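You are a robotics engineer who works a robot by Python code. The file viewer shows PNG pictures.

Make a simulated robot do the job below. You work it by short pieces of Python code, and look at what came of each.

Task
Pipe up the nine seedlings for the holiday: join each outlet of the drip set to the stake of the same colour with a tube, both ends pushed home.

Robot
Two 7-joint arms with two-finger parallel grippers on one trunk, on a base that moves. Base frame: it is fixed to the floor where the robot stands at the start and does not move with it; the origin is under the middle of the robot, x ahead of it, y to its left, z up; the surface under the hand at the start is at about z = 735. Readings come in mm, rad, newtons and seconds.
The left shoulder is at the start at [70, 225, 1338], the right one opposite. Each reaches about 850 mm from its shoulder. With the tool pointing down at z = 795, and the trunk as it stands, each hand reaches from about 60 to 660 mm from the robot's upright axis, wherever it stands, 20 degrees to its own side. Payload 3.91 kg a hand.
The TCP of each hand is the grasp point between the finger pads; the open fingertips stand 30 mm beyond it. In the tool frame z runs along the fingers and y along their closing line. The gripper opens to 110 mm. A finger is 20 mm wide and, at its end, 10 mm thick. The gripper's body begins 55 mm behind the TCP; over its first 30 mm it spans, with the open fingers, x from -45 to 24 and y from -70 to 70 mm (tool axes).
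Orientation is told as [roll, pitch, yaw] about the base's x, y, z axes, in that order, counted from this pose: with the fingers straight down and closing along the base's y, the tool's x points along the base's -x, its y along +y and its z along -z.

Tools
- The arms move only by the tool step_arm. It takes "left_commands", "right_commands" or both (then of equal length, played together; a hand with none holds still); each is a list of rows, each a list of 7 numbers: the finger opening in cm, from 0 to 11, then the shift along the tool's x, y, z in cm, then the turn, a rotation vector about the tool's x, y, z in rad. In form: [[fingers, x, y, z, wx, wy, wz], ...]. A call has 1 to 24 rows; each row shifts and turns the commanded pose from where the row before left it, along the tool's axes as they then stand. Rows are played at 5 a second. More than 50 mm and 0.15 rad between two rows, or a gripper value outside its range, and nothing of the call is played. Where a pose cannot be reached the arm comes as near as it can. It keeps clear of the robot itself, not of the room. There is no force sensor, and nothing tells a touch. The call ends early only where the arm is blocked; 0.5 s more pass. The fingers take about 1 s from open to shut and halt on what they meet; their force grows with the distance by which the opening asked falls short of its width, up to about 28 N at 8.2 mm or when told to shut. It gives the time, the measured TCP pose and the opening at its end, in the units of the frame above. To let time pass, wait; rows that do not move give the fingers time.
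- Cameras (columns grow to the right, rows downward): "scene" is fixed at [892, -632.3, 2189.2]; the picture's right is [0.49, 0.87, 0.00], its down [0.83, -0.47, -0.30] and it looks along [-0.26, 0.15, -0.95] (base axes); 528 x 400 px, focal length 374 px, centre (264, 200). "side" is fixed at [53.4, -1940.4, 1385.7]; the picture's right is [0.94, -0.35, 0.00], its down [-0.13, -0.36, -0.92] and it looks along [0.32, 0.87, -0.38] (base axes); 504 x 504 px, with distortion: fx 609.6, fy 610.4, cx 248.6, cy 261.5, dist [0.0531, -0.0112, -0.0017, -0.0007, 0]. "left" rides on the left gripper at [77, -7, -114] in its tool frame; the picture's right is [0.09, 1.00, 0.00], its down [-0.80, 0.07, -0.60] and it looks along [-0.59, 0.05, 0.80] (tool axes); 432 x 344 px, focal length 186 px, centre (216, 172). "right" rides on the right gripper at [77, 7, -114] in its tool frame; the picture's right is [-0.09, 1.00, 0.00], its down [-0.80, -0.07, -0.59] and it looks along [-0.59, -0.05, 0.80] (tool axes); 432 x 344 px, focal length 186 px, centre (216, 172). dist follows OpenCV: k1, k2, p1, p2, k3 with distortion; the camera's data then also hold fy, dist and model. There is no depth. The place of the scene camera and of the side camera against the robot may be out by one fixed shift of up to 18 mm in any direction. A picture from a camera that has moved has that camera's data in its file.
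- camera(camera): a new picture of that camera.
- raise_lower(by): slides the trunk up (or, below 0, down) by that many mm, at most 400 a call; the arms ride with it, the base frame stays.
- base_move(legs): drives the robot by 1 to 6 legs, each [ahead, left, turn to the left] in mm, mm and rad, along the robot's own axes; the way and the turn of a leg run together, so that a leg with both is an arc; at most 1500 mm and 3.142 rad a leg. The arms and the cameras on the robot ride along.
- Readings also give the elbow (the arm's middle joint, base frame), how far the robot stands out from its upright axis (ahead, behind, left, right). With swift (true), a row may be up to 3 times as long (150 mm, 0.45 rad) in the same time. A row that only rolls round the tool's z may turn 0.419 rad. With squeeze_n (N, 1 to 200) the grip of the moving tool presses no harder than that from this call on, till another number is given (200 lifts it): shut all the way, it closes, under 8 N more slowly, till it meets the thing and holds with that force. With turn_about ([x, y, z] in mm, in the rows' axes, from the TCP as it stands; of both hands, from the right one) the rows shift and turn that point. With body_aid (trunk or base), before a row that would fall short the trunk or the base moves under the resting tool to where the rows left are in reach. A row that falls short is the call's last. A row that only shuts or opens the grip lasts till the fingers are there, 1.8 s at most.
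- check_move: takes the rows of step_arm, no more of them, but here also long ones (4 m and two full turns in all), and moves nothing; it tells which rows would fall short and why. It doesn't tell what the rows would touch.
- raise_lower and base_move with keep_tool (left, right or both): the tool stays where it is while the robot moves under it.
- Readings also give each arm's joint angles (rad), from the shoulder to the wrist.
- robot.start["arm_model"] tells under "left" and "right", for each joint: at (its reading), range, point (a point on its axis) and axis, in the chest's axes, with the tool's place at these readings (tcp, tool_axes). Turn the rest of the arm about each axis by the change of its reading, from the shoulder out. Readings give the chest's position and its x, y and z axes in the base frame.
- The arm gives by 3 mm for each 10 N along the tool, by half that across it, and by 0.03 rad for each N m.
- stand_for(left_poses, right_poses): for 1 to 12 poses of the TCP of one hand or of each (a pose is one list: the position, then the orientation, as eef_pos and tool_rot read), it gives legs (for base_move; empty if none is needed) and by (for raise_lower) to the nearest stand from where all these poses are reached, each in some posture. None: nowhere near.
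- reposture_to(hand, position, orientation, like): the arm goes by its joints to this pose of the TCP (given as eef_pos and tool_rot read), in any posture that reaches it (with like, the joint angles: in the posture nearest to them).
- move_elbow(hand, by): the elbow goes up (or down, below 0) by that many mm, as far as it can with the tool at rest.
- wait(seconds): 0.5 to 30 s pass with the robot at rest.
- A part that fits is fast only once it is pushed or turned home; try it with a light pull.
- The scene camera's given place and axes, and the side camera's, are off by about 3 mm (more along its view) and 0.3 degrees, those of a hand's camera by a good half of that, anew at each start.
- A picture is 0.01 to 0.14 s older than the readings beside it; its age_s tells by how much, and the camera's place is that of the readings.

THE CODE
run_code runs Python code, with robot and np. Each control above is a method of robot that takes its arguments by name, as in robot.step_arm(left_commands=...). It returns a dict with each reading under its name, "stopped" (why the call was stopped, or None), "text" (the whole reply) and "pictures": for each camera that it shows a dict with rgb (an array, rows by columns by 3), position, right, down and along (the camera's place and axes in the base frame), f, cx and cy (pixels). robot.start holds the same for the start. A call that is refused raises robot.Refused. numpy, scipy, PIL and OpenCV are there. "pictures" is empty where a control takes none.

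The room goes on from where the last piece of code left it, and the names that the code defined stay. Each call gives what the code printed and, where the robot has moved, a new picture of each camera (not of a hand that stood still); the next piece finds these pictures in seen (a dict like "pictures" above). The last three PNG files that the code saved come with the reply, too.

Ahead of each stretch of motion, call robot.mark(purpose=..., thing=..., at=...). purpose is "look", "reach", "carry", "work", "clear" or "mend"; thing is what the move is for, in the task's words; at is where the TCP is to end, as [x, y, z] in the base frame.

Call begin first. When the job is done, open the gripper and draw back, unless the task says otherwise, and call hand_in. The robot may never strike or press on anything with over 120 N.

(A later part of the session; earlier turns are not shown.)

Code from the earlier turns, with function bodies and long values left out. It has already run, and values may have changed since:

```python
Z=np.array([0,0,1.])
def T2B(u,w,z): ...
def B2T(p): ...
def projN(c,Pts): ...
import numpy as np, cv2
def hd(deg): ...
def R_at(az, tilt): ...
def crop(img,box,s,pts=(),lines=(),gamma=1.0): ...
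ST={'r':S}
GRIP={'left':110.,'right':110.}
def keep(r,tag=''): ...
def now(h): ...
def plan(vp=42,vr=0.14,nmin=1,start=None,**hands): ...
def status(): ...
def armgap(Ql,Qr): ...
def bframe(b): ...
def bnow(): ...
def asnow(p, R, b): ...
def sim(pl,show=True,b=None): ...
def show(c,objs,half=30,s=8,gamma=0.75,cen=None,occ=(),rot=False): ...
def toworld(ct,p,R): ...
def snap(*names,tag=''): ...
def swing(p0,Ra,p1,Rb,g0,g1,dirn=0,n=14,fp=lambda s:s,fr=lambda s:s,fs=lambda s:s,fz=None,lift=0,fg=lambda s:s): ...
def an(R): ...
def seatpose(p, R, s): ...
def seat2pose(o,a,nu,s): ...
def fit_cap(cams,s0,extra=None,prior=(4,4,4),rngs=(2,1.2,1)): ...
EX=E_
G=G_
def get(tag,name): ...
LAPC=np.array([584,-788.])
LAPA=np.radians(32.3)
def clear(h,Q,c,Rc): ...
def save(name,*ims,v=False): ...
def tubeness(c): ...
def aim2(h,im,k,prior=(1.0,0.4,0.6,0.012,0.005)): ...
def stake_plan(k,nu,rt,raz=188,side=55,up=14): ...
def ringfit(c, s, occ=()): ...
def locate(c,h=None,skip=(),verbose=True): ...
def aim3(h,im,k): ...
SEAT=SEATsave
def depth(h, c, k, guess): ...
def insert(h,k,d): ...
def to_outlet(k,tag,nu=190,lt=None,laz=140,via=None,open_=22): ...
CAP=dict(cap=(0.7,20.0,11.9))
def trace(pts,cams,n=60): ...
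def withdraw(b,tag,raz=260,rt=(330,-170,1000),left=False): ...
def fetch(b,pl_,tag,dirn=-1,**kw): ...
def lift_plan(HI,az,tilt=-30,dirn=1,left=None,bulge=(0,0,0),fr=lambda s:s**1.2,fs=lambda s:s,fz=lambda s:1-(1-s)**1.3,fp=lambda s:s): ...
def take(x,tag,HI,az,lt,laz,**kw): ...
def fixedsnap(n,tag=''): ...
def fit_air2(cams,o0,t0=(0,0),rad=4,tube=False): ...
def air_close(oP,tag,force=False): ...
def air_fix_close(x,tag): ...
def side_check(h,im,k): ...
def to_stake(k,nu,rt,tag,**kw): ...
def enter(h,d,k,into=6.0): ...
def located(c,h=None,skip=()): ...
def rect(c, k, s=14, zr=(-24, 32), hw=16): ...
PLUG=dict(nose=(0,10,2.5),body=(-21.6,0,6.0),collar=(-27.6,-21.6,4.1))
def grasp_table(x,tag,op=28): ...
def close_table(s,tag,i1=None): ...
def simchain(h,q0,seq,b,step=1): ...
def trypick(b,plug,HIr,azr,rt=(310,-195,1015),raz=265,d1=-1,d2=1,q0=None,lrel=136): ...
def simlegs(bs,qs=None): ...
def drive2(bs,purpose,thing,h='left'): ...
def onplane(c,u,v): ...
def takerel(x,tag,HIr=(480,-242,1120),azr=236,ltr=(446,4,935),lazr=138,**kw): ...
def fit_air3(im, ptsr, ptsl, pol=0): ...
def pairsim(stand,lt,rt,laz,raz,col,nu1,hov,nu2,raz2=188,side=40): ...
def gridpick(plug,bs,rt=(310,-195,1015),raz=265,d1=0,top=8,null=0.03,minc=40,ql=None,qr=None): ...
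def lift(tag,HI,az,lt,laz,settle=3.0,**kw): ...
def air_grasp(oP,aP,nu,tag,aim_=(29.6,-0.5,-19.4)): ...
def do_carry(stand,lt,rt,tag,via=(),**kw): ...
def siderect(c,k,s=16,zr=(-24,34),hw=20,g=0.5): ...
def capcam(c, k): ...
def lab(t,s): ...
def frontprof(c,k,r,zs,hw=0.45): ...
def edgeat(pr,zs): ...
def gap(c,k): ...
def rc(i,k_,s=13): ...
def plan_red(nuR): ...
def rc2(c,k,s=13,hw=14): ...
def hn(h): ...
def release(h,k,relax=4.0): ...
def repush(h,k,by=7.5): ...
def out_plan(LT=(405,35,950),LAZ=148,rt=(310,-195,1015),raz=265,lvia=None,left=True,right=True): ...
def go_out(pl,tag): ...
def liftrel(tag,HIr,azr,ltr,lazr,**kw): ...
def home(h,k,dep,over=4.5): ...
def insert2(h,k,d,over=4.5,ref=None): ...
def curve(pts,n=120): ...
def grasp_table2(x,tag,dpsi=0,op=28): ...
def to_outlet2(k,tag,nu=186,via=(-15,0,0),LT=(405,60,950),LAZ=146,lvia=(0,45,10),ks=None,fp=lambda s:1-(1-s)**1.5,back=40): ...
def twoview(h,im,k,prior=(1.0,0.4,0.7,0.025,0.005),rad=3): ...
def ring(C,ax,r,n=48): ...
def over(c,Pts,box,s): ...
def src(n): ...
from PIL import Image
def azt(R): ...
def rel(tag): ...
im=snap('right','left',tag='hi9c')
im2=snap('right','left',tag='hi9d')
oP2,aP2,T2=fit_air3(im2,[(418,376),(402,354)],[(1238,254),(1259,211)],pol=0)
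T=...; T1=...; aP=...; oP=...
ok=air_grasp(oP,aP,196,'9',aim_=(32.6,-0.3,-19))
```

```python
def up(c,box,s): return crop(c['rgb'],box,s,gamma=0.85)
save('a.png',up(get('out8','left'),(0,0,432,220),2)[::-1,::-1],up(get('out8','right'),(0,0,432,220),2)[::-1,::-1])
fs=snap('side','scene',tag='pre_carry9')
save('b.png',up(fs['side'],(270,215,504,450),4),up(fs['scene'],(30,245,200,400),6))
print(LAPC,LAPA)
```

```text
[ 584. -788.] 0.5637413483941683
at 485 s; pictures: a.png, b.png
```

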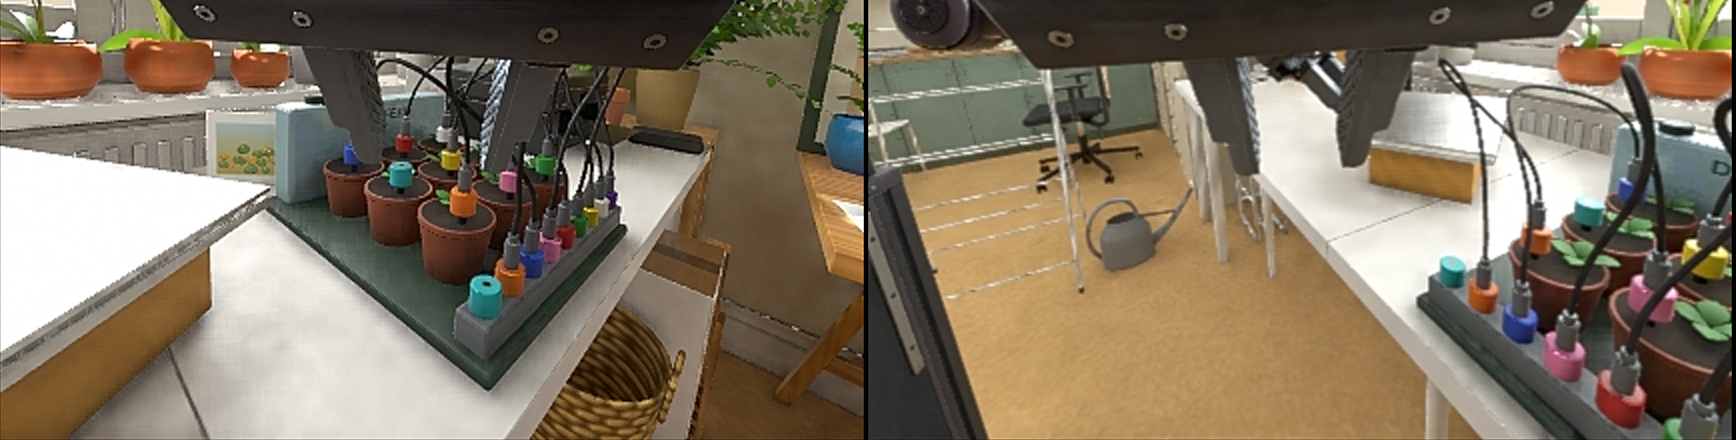

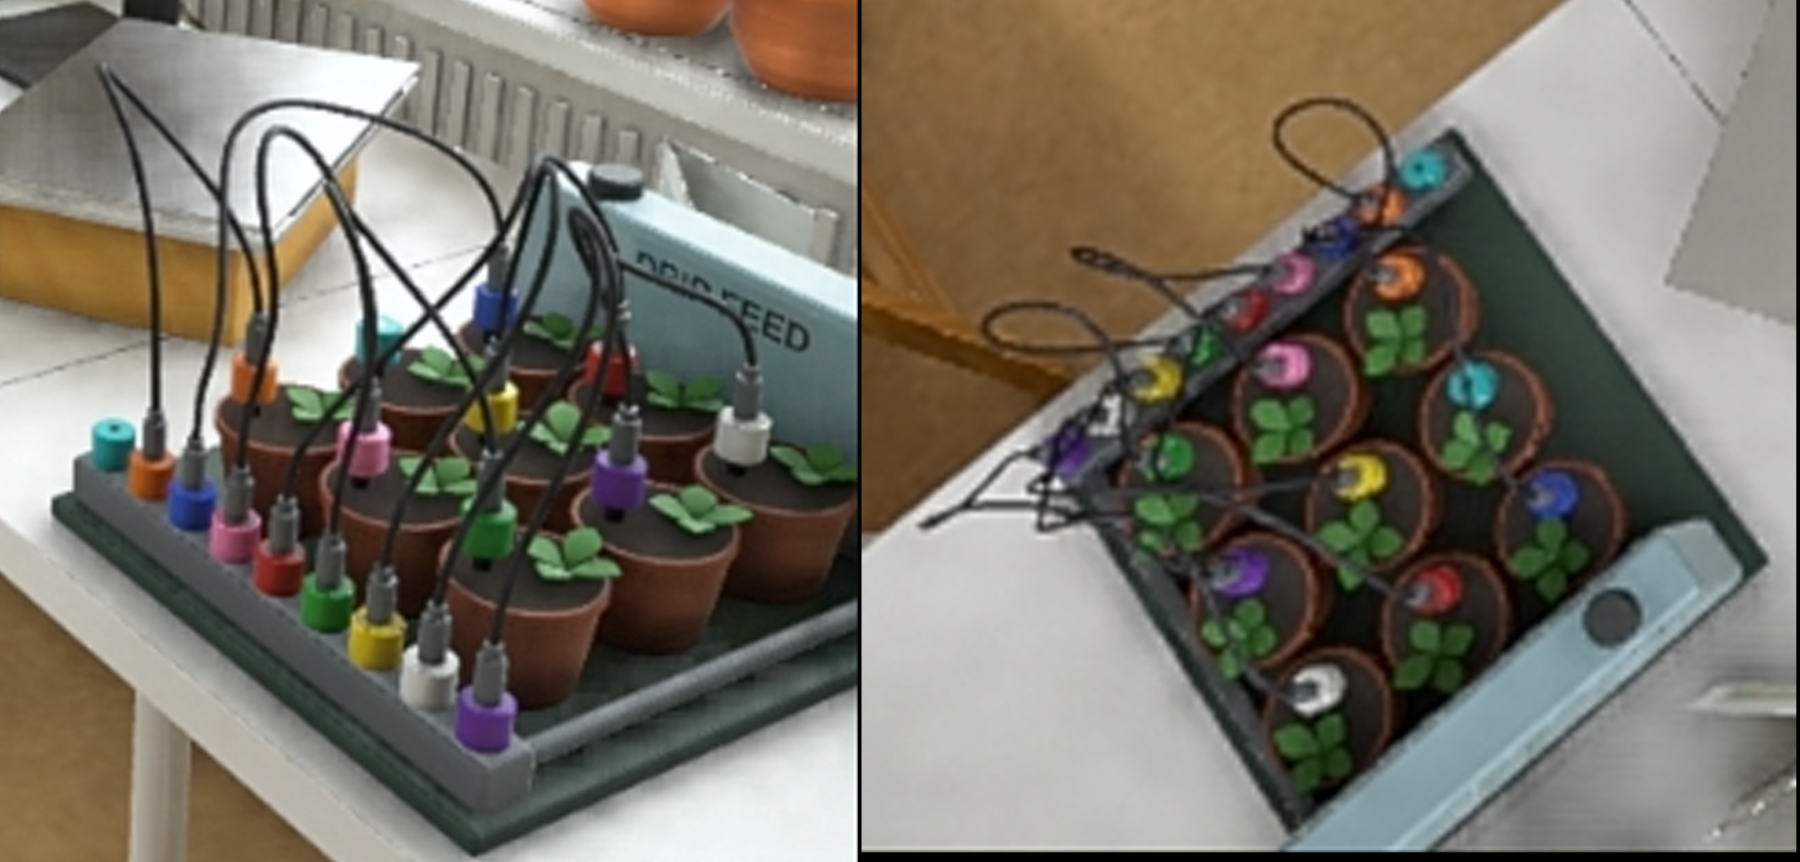

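```python
def pairsim2(stand,lt,rt,laz,raz,col,nu1,hov,nu2,raz2=186,side=75,up=12,lti=-43):
    stand=np.array(list(stand[:3])+[bnow()[3]],float)
    cl_,Rl_=asnow(T2B(*lt),R_at(laz,lti),stand); cr_,Rr_=asnow(T2B(*rt),R_at(raz,-30),stand); q={}
    for h,(p_,R_) in (('left',(cl_,Rl_)),('right',(cr_,Rr_))):
        L,t=simchain(h,ST['r'][h+'_joint angles'],swing(*now(h),p_,R_,0,0,n=10),bnow()); print(' carry',h,t); q[h]=L[-1]
    print(' gap',armgap(q['left'][None],q['right'][None]).min().round(), 'plugs',np.linalg.norm(cl_-cr_).round())
    ph,Rh=seat2pose(G['s_'+col],-Z,nu1,SEAT['left']); po,Ro=seat2pose(G['o_'+col],-Z,nu2,SEAT['right'])
    Ll,t=simchain('left',q['left'],swing(T2B(*lt),R_at(laz,lti),ph+hd(nu1)*side+Z*(17.5+up),Rh,0,0,n=10,fp=lambda s:s**1.3)+[(ph+Z*17,Rh),(ph,Rh)],stand); print(' stake',t)
    Lr,t=simchain('right',q['right'],swing(T2B(*rt),R_at(raz,-30),T2B(*hov),R_at(raz2,-42),0,0,n=12),stand); print(' hover',t,'gap',armgap(Ll,Lr).min().round(),'plugs',np.linalg.norm(ph-T2B(*hov)).round())
    L,t=simchain('right',Lr[-1],swing(T2B(*hov),R_at(raz2,-42),po,Ro,0,0,n=10),stand); print(' outlet',t)
    return q
for stand,nu1 in [((-110,-890,-17),105),((-110,-890,-17),115),((-110,-890,-17),125),((-120,-920,-20),115)]:
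    print(stand,nu1); q=pairsim2(stand,(470,-985,975),(255,-1020,1050),110,186,'teal',nu1,(265,-1010,975),184)
```

```text
(-110, -890, -17) 105
 carry left err 0.0 marg 0.34 camgap 130 q [ 0.45  0.35 -0.34  1.47 -1.1  -0.6   0.62] near {'rack': 4}
 carry right err 0.0 marg 0.11 camgap 161 q [ 1.64  0.45 -1.84  2.23 -1.22 -0.6   2.89] near {'leaves': 41}
 gap 117.0 plugs 230.0
 stake err 0.0 marg 0.40 camgap 141 q [ 0.8   0.29 -1.13  0.96 -0.59 -0.1   0.69] near {'set': 53, 'tubes': 35, 'bluearch': -34, 'laptop': 40}
 hover err 0.0 marg 0.13 camgap 160 q [ 1.11  0.65 -1.79  2.15 -0.54 -1.12  2.01] near {'bluearch': 36} gap 88.0 plugs 246.0
 outlet err 0.0 marg 0.39 camgap 147 q [ 0.78  0.61 -1.86  1.65  0.28 -0.77  1.3 ] near {'set': 7, 'tubes': 22, 'bluearch': -6}
(-110, -890, -17) 115
 carry left err 0.0 marg 0.34 camgap 130 q [ 0.45  0.35 -0.34  1.47 -1.1  -0.6   0.62] near {'rack': 4}
 carry right err 0.0 marg 0.11 camgap 161 q [ 1.64  0.45 -1.84  2.23 -1.22 -0.6   2.89] near {'leaves': 41}
 gap 117.0 plugs 230.0
 stake err 0.0 marg 0.41 camgap 140 q [ 0.74  0.31 -1.12  1.09 -0.46 -0.26  0.8 ] near {'set': 53, 'tubes': 34, 'bluearch': -38, 'laptop': 60}
 hover err 0.0 marg 0.13 camgap 160 q [ 1.11  0.65 -1.79  2.15 -0.54 -1.12  2.01] near {'bluearch': 36} gap 63.0 plugs 243.0
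 outlet err 0.0 marg 0.39 camgap 147 q [ 0.78  0.61 -1.86  1.65  0.28 -0.77  1.3 ] near {'set': 7, 'tubes': 22, 'bluearch': -6}
(-110, -890, -17) 125
 carry left err 0.0 marg 0.34 camgap 130 q [ 0.45  0.35 -0.34  1.47 -1.1  -0.6   0.62] near {'rack': 4}
 carry right err 0.0 marg 0.11 camgap 161 q [ 1.64  0.45 -1.84  2.23 -1.22 -0.6   2.89] near {'leaves': 41}
 gap 117.0 plugs 230.0
 stake err 0.0 marg 0.43 camgap 140 q [ 0.68  0.31 -1.12  1.16 -0.34 -0.43  0.88] near {'set': 53, 'tubes': 31, 'bluearch': -38, 'laptop': 68}
 hover err 0.0 marg 0.13 camgap 160 q [ 1.11  0.65 -1.79  2.15 -0.54 -1.12  2.01] near {'bluearch': 36} gap 43.0 plugs 241.0
 outlet err 0.0 marg 0.39 camgap 147 q [ 0.78  0.61 -1.86  1.65  0.28 -0.77  1.3 ] near {'set': 7, 'tubes': 22, 'bluearch': -6}
(-120, -920, -20) 115
 carry left err 0.0 marg 0.35 camgap 132 q [ 0.4   0.49 -0.3   1.52 -1.11 -0.5   0.66] near {'rack': -18}
 carry right err 0.0 marg 0.10 camgap 161 q [ 1.62  0.28 -1.8   2.12 -1.24 -0.58  2.91] near {'leaves': 41}
 gap 117.0 plugs 230.0
 stake err 0.0 marg 0.40 camgap 145 q [ 0.68  0.45 -1.07  1.19 -0.48 -0.25  0.81] near {'set': 53, 'tubes': 34, 'bluearch': -38, 'laptop': 60}
 hover err 0.0 marg 0.12 camgap 163 q [ 1.11  0.46 -1.75  2.05 -0.69 -1.13  2.13] near {'bluearch': 36} gap 63.0 plugs 243.0
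 outlet err 0.0 marg 0.50 camgap 149 q [ 0.86  0.46 -1.93  1.57  0.21 -0.81  1.4 ] near {'set': 7, 'tubes': 22, 'bluearch': -6}
at 485 s; pictures: none, as the robot has not moved
```

```python
STAND=np.array([-115,-905,-18,bnow()[3]],float)
for via in [(-100,-520,30),(-110,-560,20)]:
    ls=simlegs([via])
    vb=np.array(list(via)+[bnow()[3]],float)
    lt=(470,-985,975); 
    for rt,raz,rti in [((255,-1020,1050),186,-30),((255,-1030,1040),195,-38)]:
        # poses as they stand in the robot's frame now, checked for room at the via point
        cl_,Rl_=asnow(T2B(*lt),R_at(110,-43),STAND); cr_,Rr_=asnow(T2B(*rt),R_at(raz,rti),STAND); q={}
        for h,(p_,R_) in (('left',(cl_,Rl_)),('right',(cr_,Rr_))):
            L,t=simchain(h,ST['r'][h+'_joint angles'],swing(*now(h),p_,R_,0,0,n=10),bnow()); q[h]=L
            print(via,h,t.split('near')[0],{k:int(v.min()) for k,v in clear(h,L,*bframe(vb)).items() if v.min()<100})
        print('gap',armgap(q['left'],q['right']).min().round())
    simlegs([via,STAND],{h:q[h][-1] for h in q})
```

```text
legs [[-307.63, -175.89, -0.55]] u -100 -13 {'left': {'table': 92}, 'right': {'leaves': 56}}
(-100, -520, 30) left err 0.0 marg 0.34 camgap 131 q [ 0.43  0.41 -0.33  1.49 -1.11 -0.55  0.63]  {}
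(-100, -520, 30) right err 0.0 marg 0.09 camgap 161 q [ 1.63  0.37 -1.82  2.18 -1.24 -0.59  2.91]  {}
gap 109.0
(-100, -520, 30) left err 0.0 marg 0.34 camgap 131 q [ 0.43  0.41 -0.33  1.49 -1.11 -0.55  0.63]  {}
(-100, -520, 30) right err 0.0 marg 0.17 camgap 161 q [ 1.36  0.63 -1.7   2.26 -1.02 -0.83  2.36]  {}
gap 110.0
legs [[-307.63, -175.89, -0.55], [-56.81, -392.71, -0.84]] u -115 -13 {'left': {'rack': 11, 'bluearch': 46}, 'right': {'leaves': 77, 'tubes': 99, 'bluearch': 34}}
legs [[-328.37, -228.17, -0.73]] u -110 -10 {'left': {'table': 86}, 'right': {'leaves': 55}}
(-110, -560, 20) left err 0.0 marg 0.34 camgap 131 q [ 0.43  0.41 -0.33  1.49 -1.11 -0.55  0.63]  {}
(-110, -560, 20) right err 0.0 marg 0.09 camgap 161 q [ 1.63  0.37 -1.82  2.18 -1.24 -0.59  2.91]  {}
gap 109.0
(-110, -560, 20) left err 0.0 marg 0.34 camgap 131 q [ 0.43  0.41 -0.33  1.49 -1.11 -0.55  0.63]  {}
(-110, -560, 20) right err 0.0 marg 0.17 camgap 161 q [ 1.36  0.63 -1.7   2.26 -1.02 -0.83  2.36]  {}
gap 110.0
legs [[-328.37, -228.17, -0.73], [-11.22, -351.26, -0.66]] u -115 -10 {'left': {'rack': 16, 'bluearch': 46}, 'right': {'leaves': 71, 'tubes': 99, 'bluearch': 34}}
at 485 s; pictures: none, as the robot has not moved
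```

```python
r=drive2([(-110,-560,20)],'carry','tube')
if r['stopped'] is None:
    STAND[3]=bnow()[3]
    im=do_carry(STAND,(470,-985,975),(255,-1030,1040),'9',laz=110,raz=195,lti=-43,rti=-38)
```

```text
legs [[-328.37, -228.17, -0.73]] u -110 -10 {'left': {'table': 86}, 'right': {'leaves': 55}}
None
left [ 394.18 -471.97  849.9 ] az,tilt None w 11.4 q [-0.07 -0.12 -0.49  1.36 -0.02 -0.32 -0.56] elb [-109.43 -369.23 1041.6 ]
right [ 392.89 -636.19 1117.9 ] az,tilt None w 11.2 q [ 1.69  1.41 -1.66  2.14 -1.07  0.15  1.37] elb [  193.71 -1001.27  1344.7 ]
base [-112.19 -558.91] 19.9 chest [-107.37 -560.32 1339.2 ] t 488.2
left 9 rows; err 0.0 margin 0.28 camgap 127 q [ 0.39  0.27 -0.15  1.47 -1.19 -0.69  0.51] near {}
right 9 rows; err 0.0 margin 0.19 camgap 161 q [ 1.36  0.63 -1.69  2.26 -1.02 -0.83  2.36] near {}
arm gap 111
every row is in reach
plug gap [299, 277, 259, 245, 234, 228, 226, 227, 229]
left {'bluearch': 45}
right {'tubes': 99, 'bluearch': 34}
leg [  -8.56 -349.21   -0.66] u range -115.0 -85.0 end [-115.  -905.   -18.  1339.2]
left off [-0.54 -1.92  1.7 ] rot 0.005
right off [ 1.24 -0.98  1.  ] rot 0.004
legs [[-10.26, -352.3, -0.66]] u -115 -84 {'left': {'bluearch': 44}, 'right': {'bluearch': 40}}
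None
left [ 463.12 -994.22  977.2 ] az,tilt None w 11.3 q [ 0.34 -0.06  0.22  1.47 -1.32 -1.02  0.27] elb [ 126.71 -764.97 1060.5 ]
right [  249.3  -1036.61  1040.  ] az,tilt None w 11.2 q [ 1.43  0.61 -1.75  2.29 -1.02 -0.82  2.44] elb [   68.51 -1371.64  1299.1 ]
base [-113.2  -906.26] -18.3 chest [-112.62 -908.61 1338.1 ] t 494.2
left seat a,y,n [ 33.6   -0.03 -18.85] lean 1.0 sd [0.17 0.13 0.1 ] (46, 0.43830844230733185)
right seat a,y,n [ 31.85  -0.03 -23.07] lean 0.7 sd [0.2  0.11 0.1 ] (37, 0.3169682354323503)
{'left': array([ 33.3 ,  -0.15, -18.86,   0.02]), 'right': array([ 32.12,   0.09, -23.07,   0.01])}
at 494 s; pictures: scene, right, left, side, a.png
```

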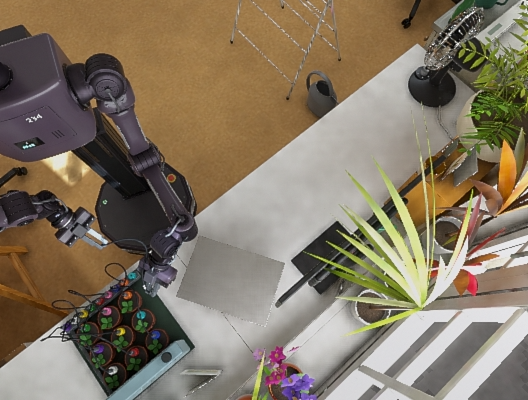

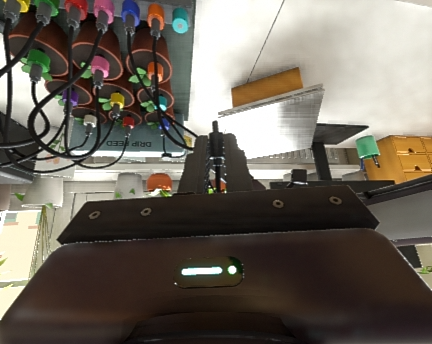

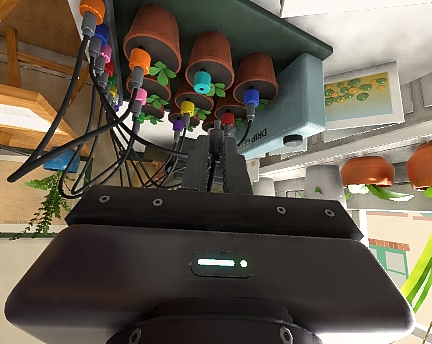

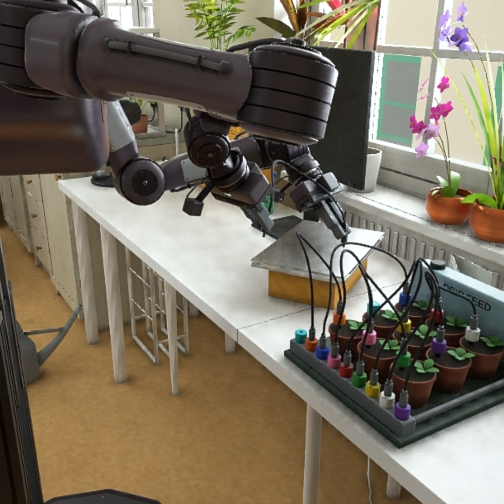

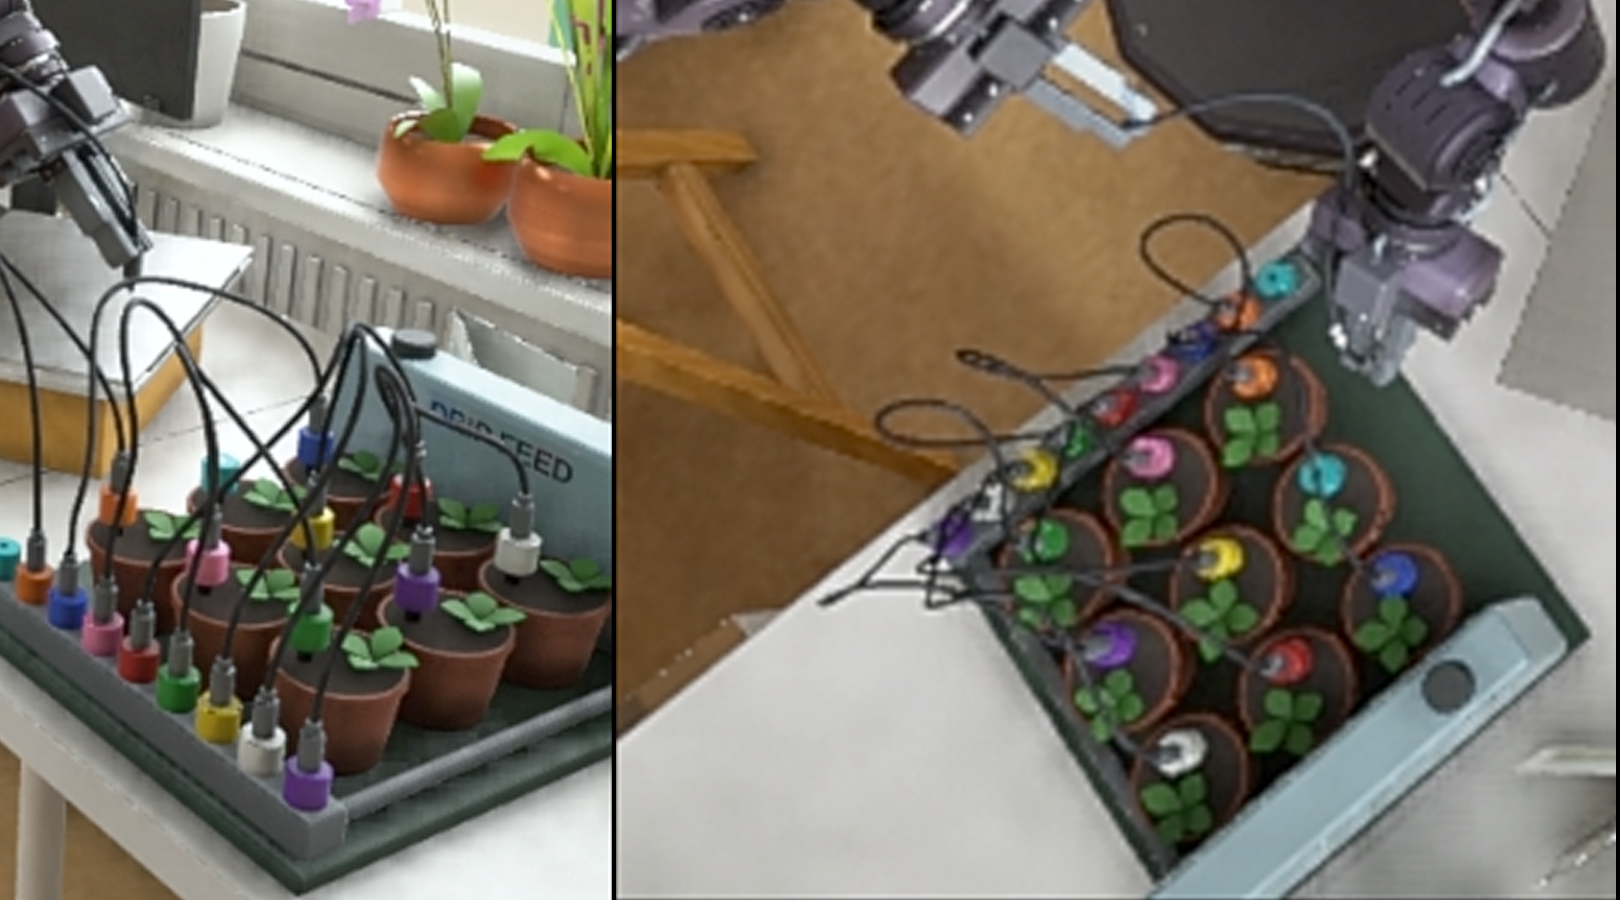

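```python
pl,ph,good_=stake_plan('s_teal',107,(268,-1015,985),raz=190,side=72,up=12)
print([np.round(B2T(s[0])).astype(int).tolist() for s in pl['left'][1]])
```

```text
left 7 rows; err 0.0 margin 0.22 camgap 113 q [ 0.46  0.04 -0.22  1.05 -0.81 -0.61  0.04] near {'set': 70, 'tubes': 35, 'bluearch': -36, 'laptop': 58}
right 7 rows; err 0.0 margin 0.25 camgap 160 q [ 1.1   0.6  -1.72  2.12 -0.61 -1.06  1.97] near {'tubes': 79, 'bluearch': 30}
arm gap 92
every row is in reach
plug gap [224, 222, 221, 223, 227, 233, 237]
[[461, -998, 964], [458, -1006, 939], [455, -1014, 915], [458, -1033, 900], [465, -1058, 896], [471, -1077, 893], [474, -1086, 889]]
at 494 s; pictures: scene, side
```

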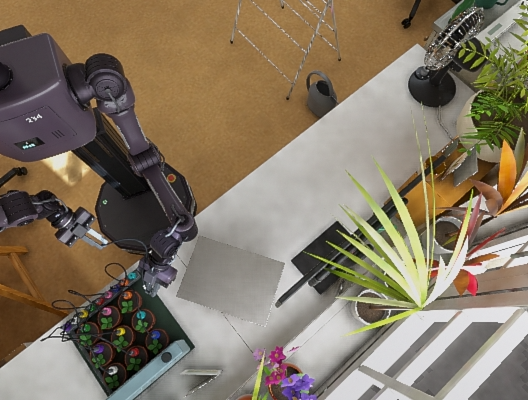

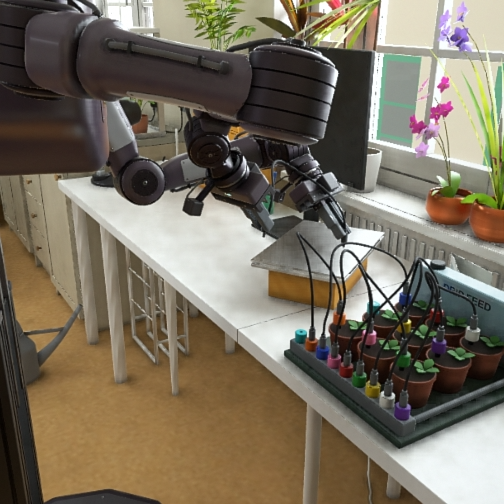

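```python
im,d=to_stake('s_teal',107,(268,-1015,985),'9',raz=190,side=72,up=12)
print('d',d,B2T(d))
x,d2,T=twoview('left',im,'s_teal'); print(d2)
t2_,e=siderect(capcam(im['right'],'s_teal')[0],'s_teal',s=12,zr=(-12,30),g=0.8); print('side dir',an(now('left')[1])[:,2]@e)
save('b.png',*T,t2_); status()
```

```text
left 7 rows; err 0.0 margin 0.22 camgap 113 q [ 0.46  0.04 -0.22  1.05 -0.81 -0.61  0.04] near {'set': 70, 'tubes': 35, 'bluearch': -36, 'laptop': 58}
right 7 rows; err 0.0 margin 0.25 camgap 160 q [ 1.1   0.6  -1.72  2.12 -0.61 -1.06  1.97] near {'tubes': 79, 'bluearch': 30}
arm gap 92
every row is in reach
plug gap [224, 222, 221, 223, 227, 233, 237]
left off [ 0.52 -0.39 -0.03] rot 0.005
right off [0.46 0.56 1.8 ] rot 0.002
left seat a,y,n [ 34.91  -0.39 -18.85] lean 1.0 sd [0.21 0.14 0.1 ] (48, 0.5999715362252406)
left pose error [-0.37 -0.01 -0.23] [ 0.    0.05 -0.02] sd [0.66 1.05 0.62] {'s_teal': (-0.0, -0.0)}
tip to hole: y 0.04 n 0.57 down 7.30 axis lean [ 0.05 -0.18]
two-view: seat [ 34.66  -0.34 -18.23] y 0.19 n 2.37 down 4.90
d [-0.23  0.52 -7.3 ] [-0.13  0.55 -7.3 ]
left seat [ 34.71  -0.41 -18.49] lean n,y [1.57 0.03] sd [0.29 0.14 0.51] shift [-1.15 -0.11  0.59] {'p1': (50, 0.57), 's1': (121, 0.22), 'f2': (6, 0.47), 'p2': (17, 0.34), 's2': (54, 0.19)}
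two-view y 0.26 n 2.55 down 4.85 socket-G [-0.37  2.32  1.27]
[-0.94  2.38 -4.85]
side dir -0.8766741783140811
left [  474.41 -1086.84   889.4 ] az,tilt None w 11.2 q [ 0.4  -0.08 -0.02  1.09 -0.8  -0.76 -0.15] elb [ 140.47 -781.26 1068.7 ]
right [  268.46 -1014.44   986.8 ] az,tilt None w 11.2 q [ 1.34  0.51 -1.9   2.14 -0.7  -1.01  2.27] elb [   84.83 -1347.31  1263.8 ]
base [-113.2  -906.26] -18.3 chest [-111.71 -908.06 1333.  ] t 496.6
at 497 s; pictures: scene, right, left, side, a.png, b.png
```

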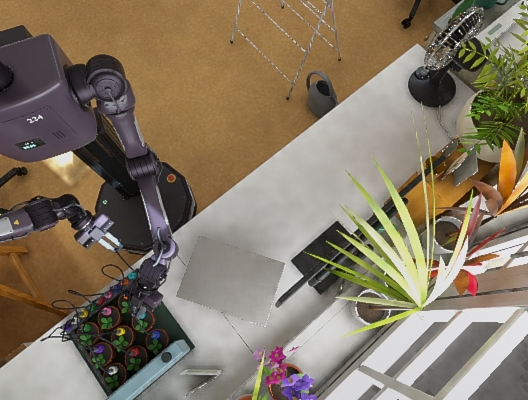

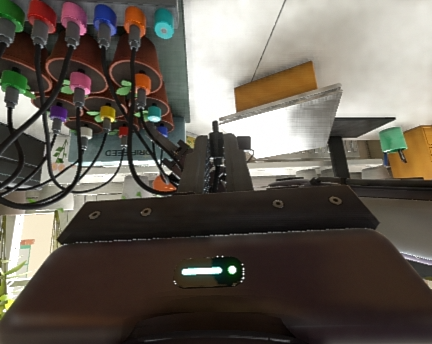

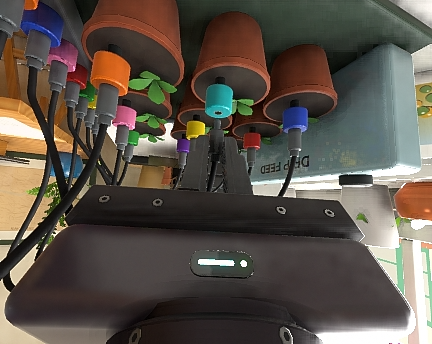

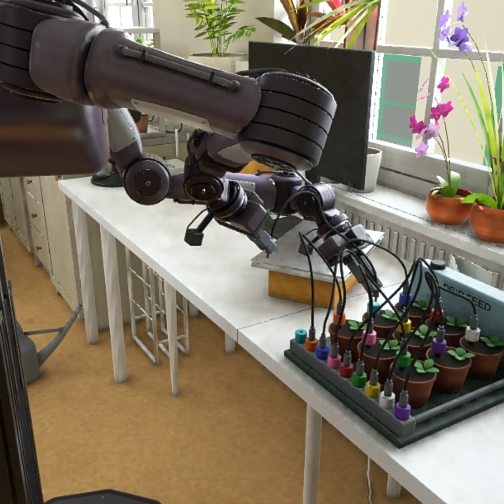

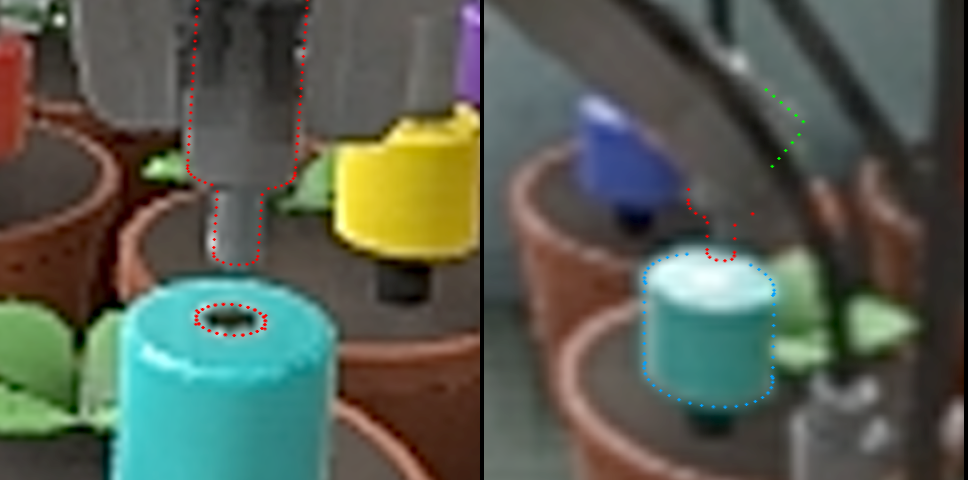

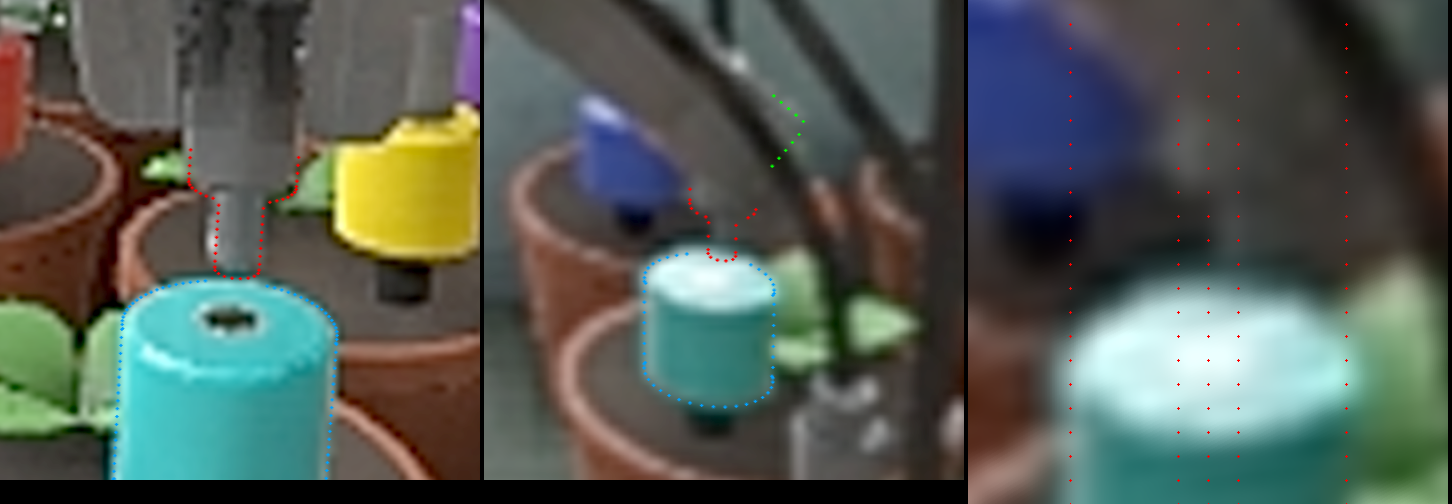

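```python
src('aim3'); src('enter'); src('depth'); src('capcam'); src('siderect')
cR=im['right']; cL=im['left']
pr=projN(cR,np.array([G['s_teal']]))[0]; pl_=projN(cL,np.array([G['s_teal']]))[0]; print(pr,pl_)
def stretch(a,lo,hi): return np.clip((a.astype(float)-lo)/(hi-lo)*255,0,255).astype(np.uint8)
def zoom(c,p,half,s,lo=0,hi=255,interp=Image.BICUBIC):
    x0,y0=int(p[0])-half,int(p[1])-half; a=stretch(c['rgb'][y0:y0+2*half,x0:x0+2*half],lo,hi)
    return np.array(Image.fromarray(a).resize((2*half*s,2*half*s),interp))[::-1,::-1]
save('a.png',zoom(cR,pr+[0,6],16,24,20,140),zoom(cL,pl_+[0,8],20,20,20,180))
```

```text
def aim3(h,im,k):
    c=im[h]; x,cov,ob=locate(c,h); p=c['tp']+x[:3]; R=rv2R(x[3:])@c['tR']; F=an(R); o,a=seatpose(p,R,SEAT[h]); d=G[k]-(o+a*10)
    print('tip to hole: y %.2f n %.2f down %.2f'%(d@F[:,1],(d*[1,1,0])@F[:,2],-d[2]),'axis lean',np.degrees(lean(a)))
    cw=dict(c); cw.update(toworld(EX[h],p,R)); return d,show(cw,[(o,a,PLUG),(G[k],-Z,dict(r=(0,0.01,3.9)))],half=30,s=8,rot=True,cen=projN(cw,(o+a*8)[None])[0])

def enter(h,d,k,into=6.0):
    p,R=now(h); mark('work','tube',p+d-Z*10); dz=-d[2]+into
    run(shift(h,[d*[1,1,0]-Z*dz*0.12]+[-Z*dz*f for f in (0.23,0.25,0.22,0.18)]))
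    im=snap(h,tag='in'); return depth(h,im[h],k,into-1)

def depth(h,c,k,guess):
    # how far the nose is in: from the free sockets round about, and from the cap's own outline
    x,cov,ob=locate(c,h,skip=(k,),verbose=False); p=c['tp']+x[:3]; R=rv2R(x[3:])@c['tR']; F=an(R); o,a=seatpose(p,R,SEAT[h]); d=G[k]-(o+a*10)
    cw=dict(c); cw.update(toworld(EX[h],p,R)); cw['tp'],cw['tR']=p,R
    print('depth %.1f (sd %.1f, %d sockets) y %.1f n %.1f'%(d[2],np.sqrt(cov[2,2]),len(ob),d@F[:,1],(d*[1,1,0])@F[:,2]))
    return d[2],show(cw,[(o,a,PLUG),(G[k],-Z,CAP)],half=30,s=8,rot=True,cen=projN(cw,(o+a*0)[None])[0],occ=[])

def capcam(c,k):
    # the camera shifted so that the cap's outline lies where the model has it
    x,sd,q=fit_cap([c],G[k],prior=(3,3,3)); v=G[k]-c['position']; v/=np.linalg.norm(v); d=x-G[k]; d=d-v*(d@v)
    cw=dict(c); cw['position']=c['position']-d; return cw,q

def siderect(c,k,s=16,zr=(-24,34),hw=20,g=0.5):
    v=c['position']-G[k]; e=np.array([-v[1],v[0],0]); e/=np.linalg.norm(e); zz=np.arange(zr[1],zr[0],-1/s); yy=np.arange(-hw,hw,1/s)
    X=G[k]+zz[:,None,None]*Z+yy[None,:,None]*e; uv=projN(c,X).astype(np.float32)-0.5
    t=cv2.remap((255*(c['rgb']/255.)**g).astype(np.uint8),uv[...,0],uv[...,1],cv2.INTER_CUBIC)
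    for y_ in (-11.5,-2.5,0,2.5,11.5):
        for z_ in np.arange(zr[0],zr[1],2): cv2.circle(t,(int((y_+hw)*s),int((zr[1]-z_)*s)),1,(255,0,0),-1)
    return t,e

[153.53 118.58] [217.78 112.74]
at 497 s; pictures: a.png
```

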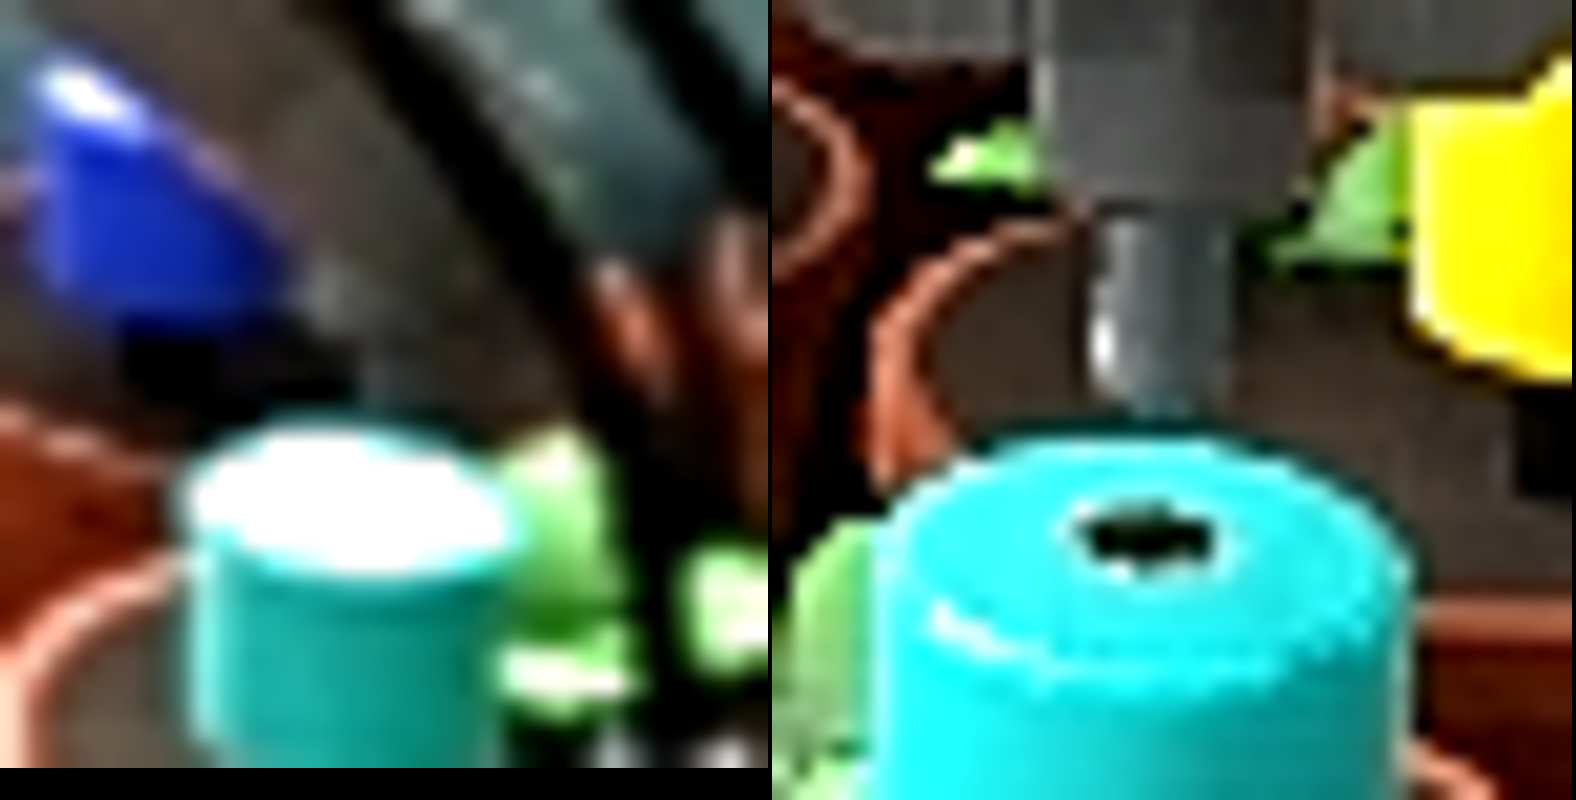

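```python
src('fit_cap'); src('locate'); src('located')
def cap_pnp(c,keys,verbose=True):
    A=[];b=[];T=[]
    for k in keys:
        x,sd,q=fit_cap([c],G[k],prior=(3,3,3)); v=x-c['position']; v/=np.linalg.norm(v); P=np.eye(3)-np.outer(v,v)
        w=100/np.linalg.norm(x-c['position']); A.append(P*w); b.append(P@(x-G[k])*w)
        T.append(show(c,[(x,-Z,CAP)],half=25,s=6,rot=True,occ=[]))
        if verbose: print(k,np.round(B2T(P@(x-G[k])),2),q)
    A=np.vstack(A); b=np.concatenate(b); s,*_=np.linalg.lstsq(A,b,rcond=None); print('world shift',np.round(B2T(s),2),'res',np.round(A@s-b,2))
    return s,T
s_,T=cap_pnp(cL,['s_teal','s_orange','s_blue','s_yellow','s_red']); save('a.png',*T)
F=an(cL['tR']); o_,a_=seatpose(cL['tp'],cL['tR'],SEAT['left']); dd=G['s_teal']+s_-(o_+a_*10); print('y %.2f n %.2f down %.2f'%(dd@F[:,1],dd@hn('left'),-dd[2]))
```

```text
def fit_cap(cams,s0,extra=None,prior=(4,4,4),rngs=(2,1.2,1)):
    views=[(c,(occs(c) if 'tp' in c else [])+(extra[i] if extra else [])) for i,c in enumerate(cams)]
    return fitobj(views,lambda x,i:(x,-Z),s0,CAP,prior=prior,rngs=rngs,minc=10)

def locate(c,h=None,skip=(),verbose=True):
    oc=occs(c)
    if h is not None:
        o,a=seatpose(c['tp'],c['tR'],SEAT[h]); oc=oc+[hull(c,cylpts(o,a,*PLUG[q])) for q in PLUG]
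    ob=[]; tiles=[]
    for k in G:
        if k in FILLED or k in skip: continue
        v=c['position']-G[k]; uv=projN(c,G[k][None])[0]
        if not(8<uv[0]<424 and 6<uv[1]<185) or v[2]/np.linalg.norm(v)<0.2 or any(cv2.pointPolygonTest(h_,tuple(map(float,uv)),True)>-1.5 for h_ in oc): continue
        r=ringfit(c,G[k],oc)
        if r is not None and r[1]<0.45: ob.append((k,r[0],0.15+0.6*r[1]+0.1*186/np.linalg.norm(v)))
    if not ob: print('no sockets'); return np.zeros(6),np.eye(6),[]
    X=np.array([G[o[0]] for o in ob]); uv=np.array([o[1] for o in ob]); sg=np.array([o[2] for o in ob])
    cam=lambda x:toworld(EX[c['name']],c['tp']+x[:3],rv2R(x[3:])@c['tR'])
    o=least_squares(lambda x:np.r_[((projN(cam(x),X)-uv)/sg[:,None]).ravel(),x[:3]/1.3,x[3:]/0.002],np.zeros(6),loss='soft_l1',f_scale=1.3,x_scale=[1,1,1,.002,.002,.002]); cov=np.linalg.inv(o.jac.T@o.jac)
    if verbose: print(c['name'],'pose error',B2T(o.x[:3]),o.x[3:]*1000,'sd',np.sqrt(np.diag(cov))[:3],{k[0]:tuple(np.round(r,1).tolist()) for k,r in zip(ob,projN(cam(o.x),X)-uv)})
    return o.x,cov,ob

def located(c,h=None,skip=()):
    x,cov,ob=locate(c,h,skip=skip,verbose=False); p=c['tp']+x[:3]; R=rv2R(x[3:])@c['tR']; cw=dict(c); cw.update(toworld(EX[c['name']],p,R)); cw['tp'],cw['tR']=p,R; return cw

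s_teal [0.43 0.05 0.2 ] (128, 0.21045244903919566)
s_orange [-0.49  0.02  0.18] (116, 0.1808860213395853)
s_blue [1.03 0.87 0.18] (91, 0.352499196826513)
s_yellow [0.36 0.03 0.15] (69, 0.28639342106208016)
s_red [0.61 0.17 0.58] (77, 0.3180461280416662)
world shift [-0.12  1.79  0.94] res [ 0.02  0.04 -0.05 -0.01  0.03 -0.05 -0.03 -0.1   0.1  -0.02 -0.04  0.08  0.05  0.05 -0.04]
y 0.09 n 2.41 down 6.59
at 497 s; pictures: a.png
```

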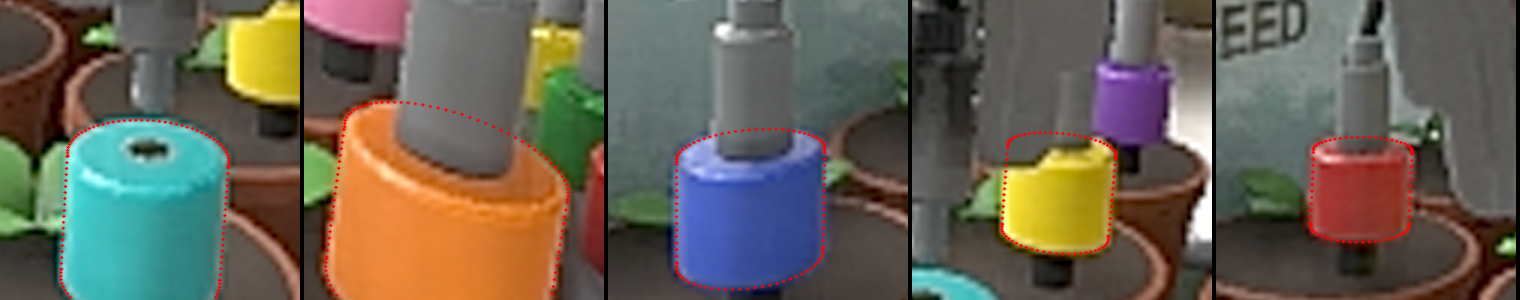

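```python
CAPS={'s_teal':['s_teal','s_orange','s_blue','s_yellow','s_red']}
def depth(h,c,k,guess):
    s_,T=cap_pnp(c,CAPS[k],verbose=False); p=c['tp']-s_; R=c['tR']; F=an(R); o,a=seatpose(p,R,SEAT[h]); d=G[k]-(o+a*10)
    cw=dict(c); cw.update(toworld(EX[h],p,R)); cw['tp'],cw['tR']=p,R
    print('depth %.1f y %.1f n %.1f'%(d[2],d@F[:,1],(d*[1,1,0])@F[:,2]))
    return d[2],show(cw,[(o,a,PLUG),(G[k],-Z,CAP)],half=30,s=8,rot=True,cen=projN(cw,(o+a*0)[None])[0],occ=[])
SEAT['left'][0]=33.5
d=F[:,1]*0.15+hn('left')*2.6-Z*6.3
dep,t1=enter('left',d,'s_teal'); cR=snap('right',tag='in9')['right']
t2_,e=siderect(capcam(cR,'s_teal')[0],'s_teal',s=12,zr=(-12,30),g=0.7)
save('a.png',t1,t2_)
```

```text
left off [ 0.68 -0.51  1.5 ] rot 0.005
world shift [0.7  0.92 0.22] res [ 0.07  0.06 -0.04 -0.02  0.    0.   -0.01 -0.04  0.05 -0.   -0.01  0.02 -0.05 -0.04 -0.01]
depth 3.6 y -0.1 n -0.4
at 500 s; pictures: scene, left, side, a.png
```

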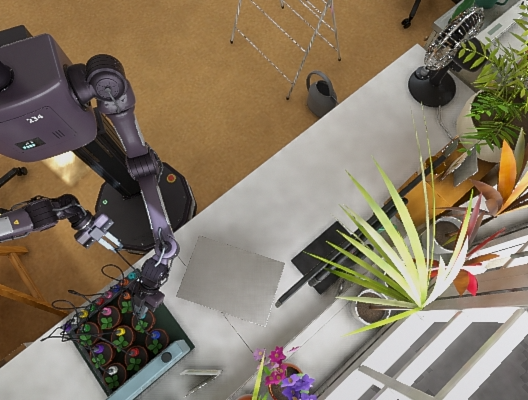

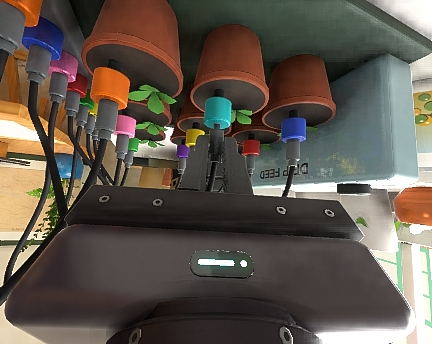

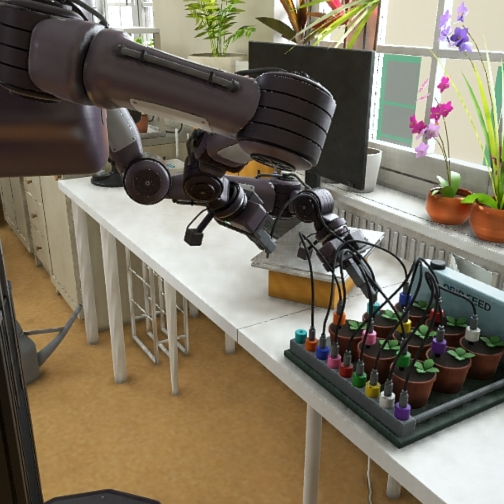

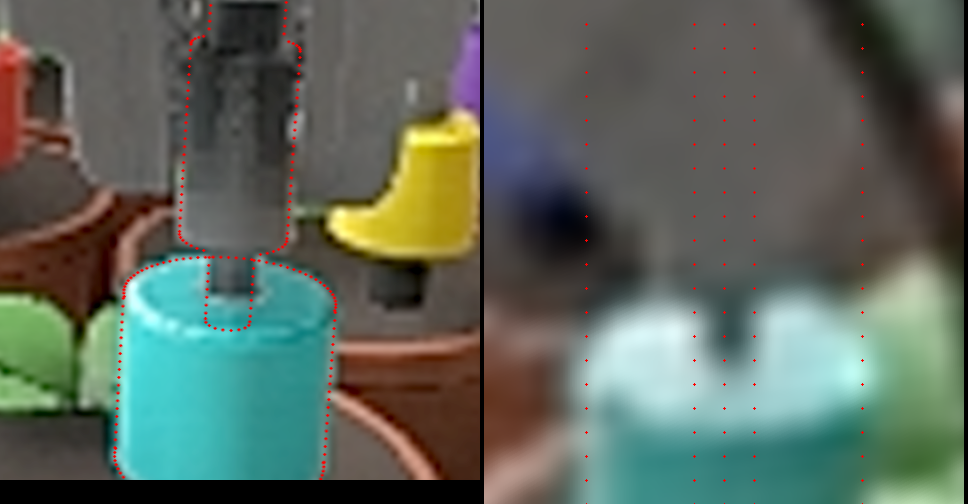

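```python
dep2,t2=home('left','s_teal',dep); c=get('home','left')
save('a.png',t2,rc2(c,'s_teal'),rc2(c,'s_orange'),rc2(c,'s_blue')); status()
```

```text
left off [-0.29  2.52  5.02] rot 0.006
world shift [0.78 1.52 0.73] res [ 0.03  0.02 -0.02 -0.01  0.01 -0.03  0.02  0.03 -0.    0.04  0.    0.06 -0.11 -0.09  0.01]
depth 9.9 y -0.2 n -0.3
left [  474.72 -1084.05   872.7 ] az,tilt None w 11.4 q [ 0.41 -0.08 -0.01  1.01 -0.77 -0.71 -0.22] elb [ 141.79 -781.81 1070.1 ]
right [  267.84 -1013.4    988.1 ] az,tilt None w 11.2 q [ 1.34  0.51 -1.92  2.13 -0.68 -1.01  2.25] elb [   86.1  -1344.29  1267.2 ]
base [-113.3  -906.24] -18.3 chest [-116.68 -906.94 1338.2 ] t 504.3
at 505 s; pictures: scene, left, side, a.png
```

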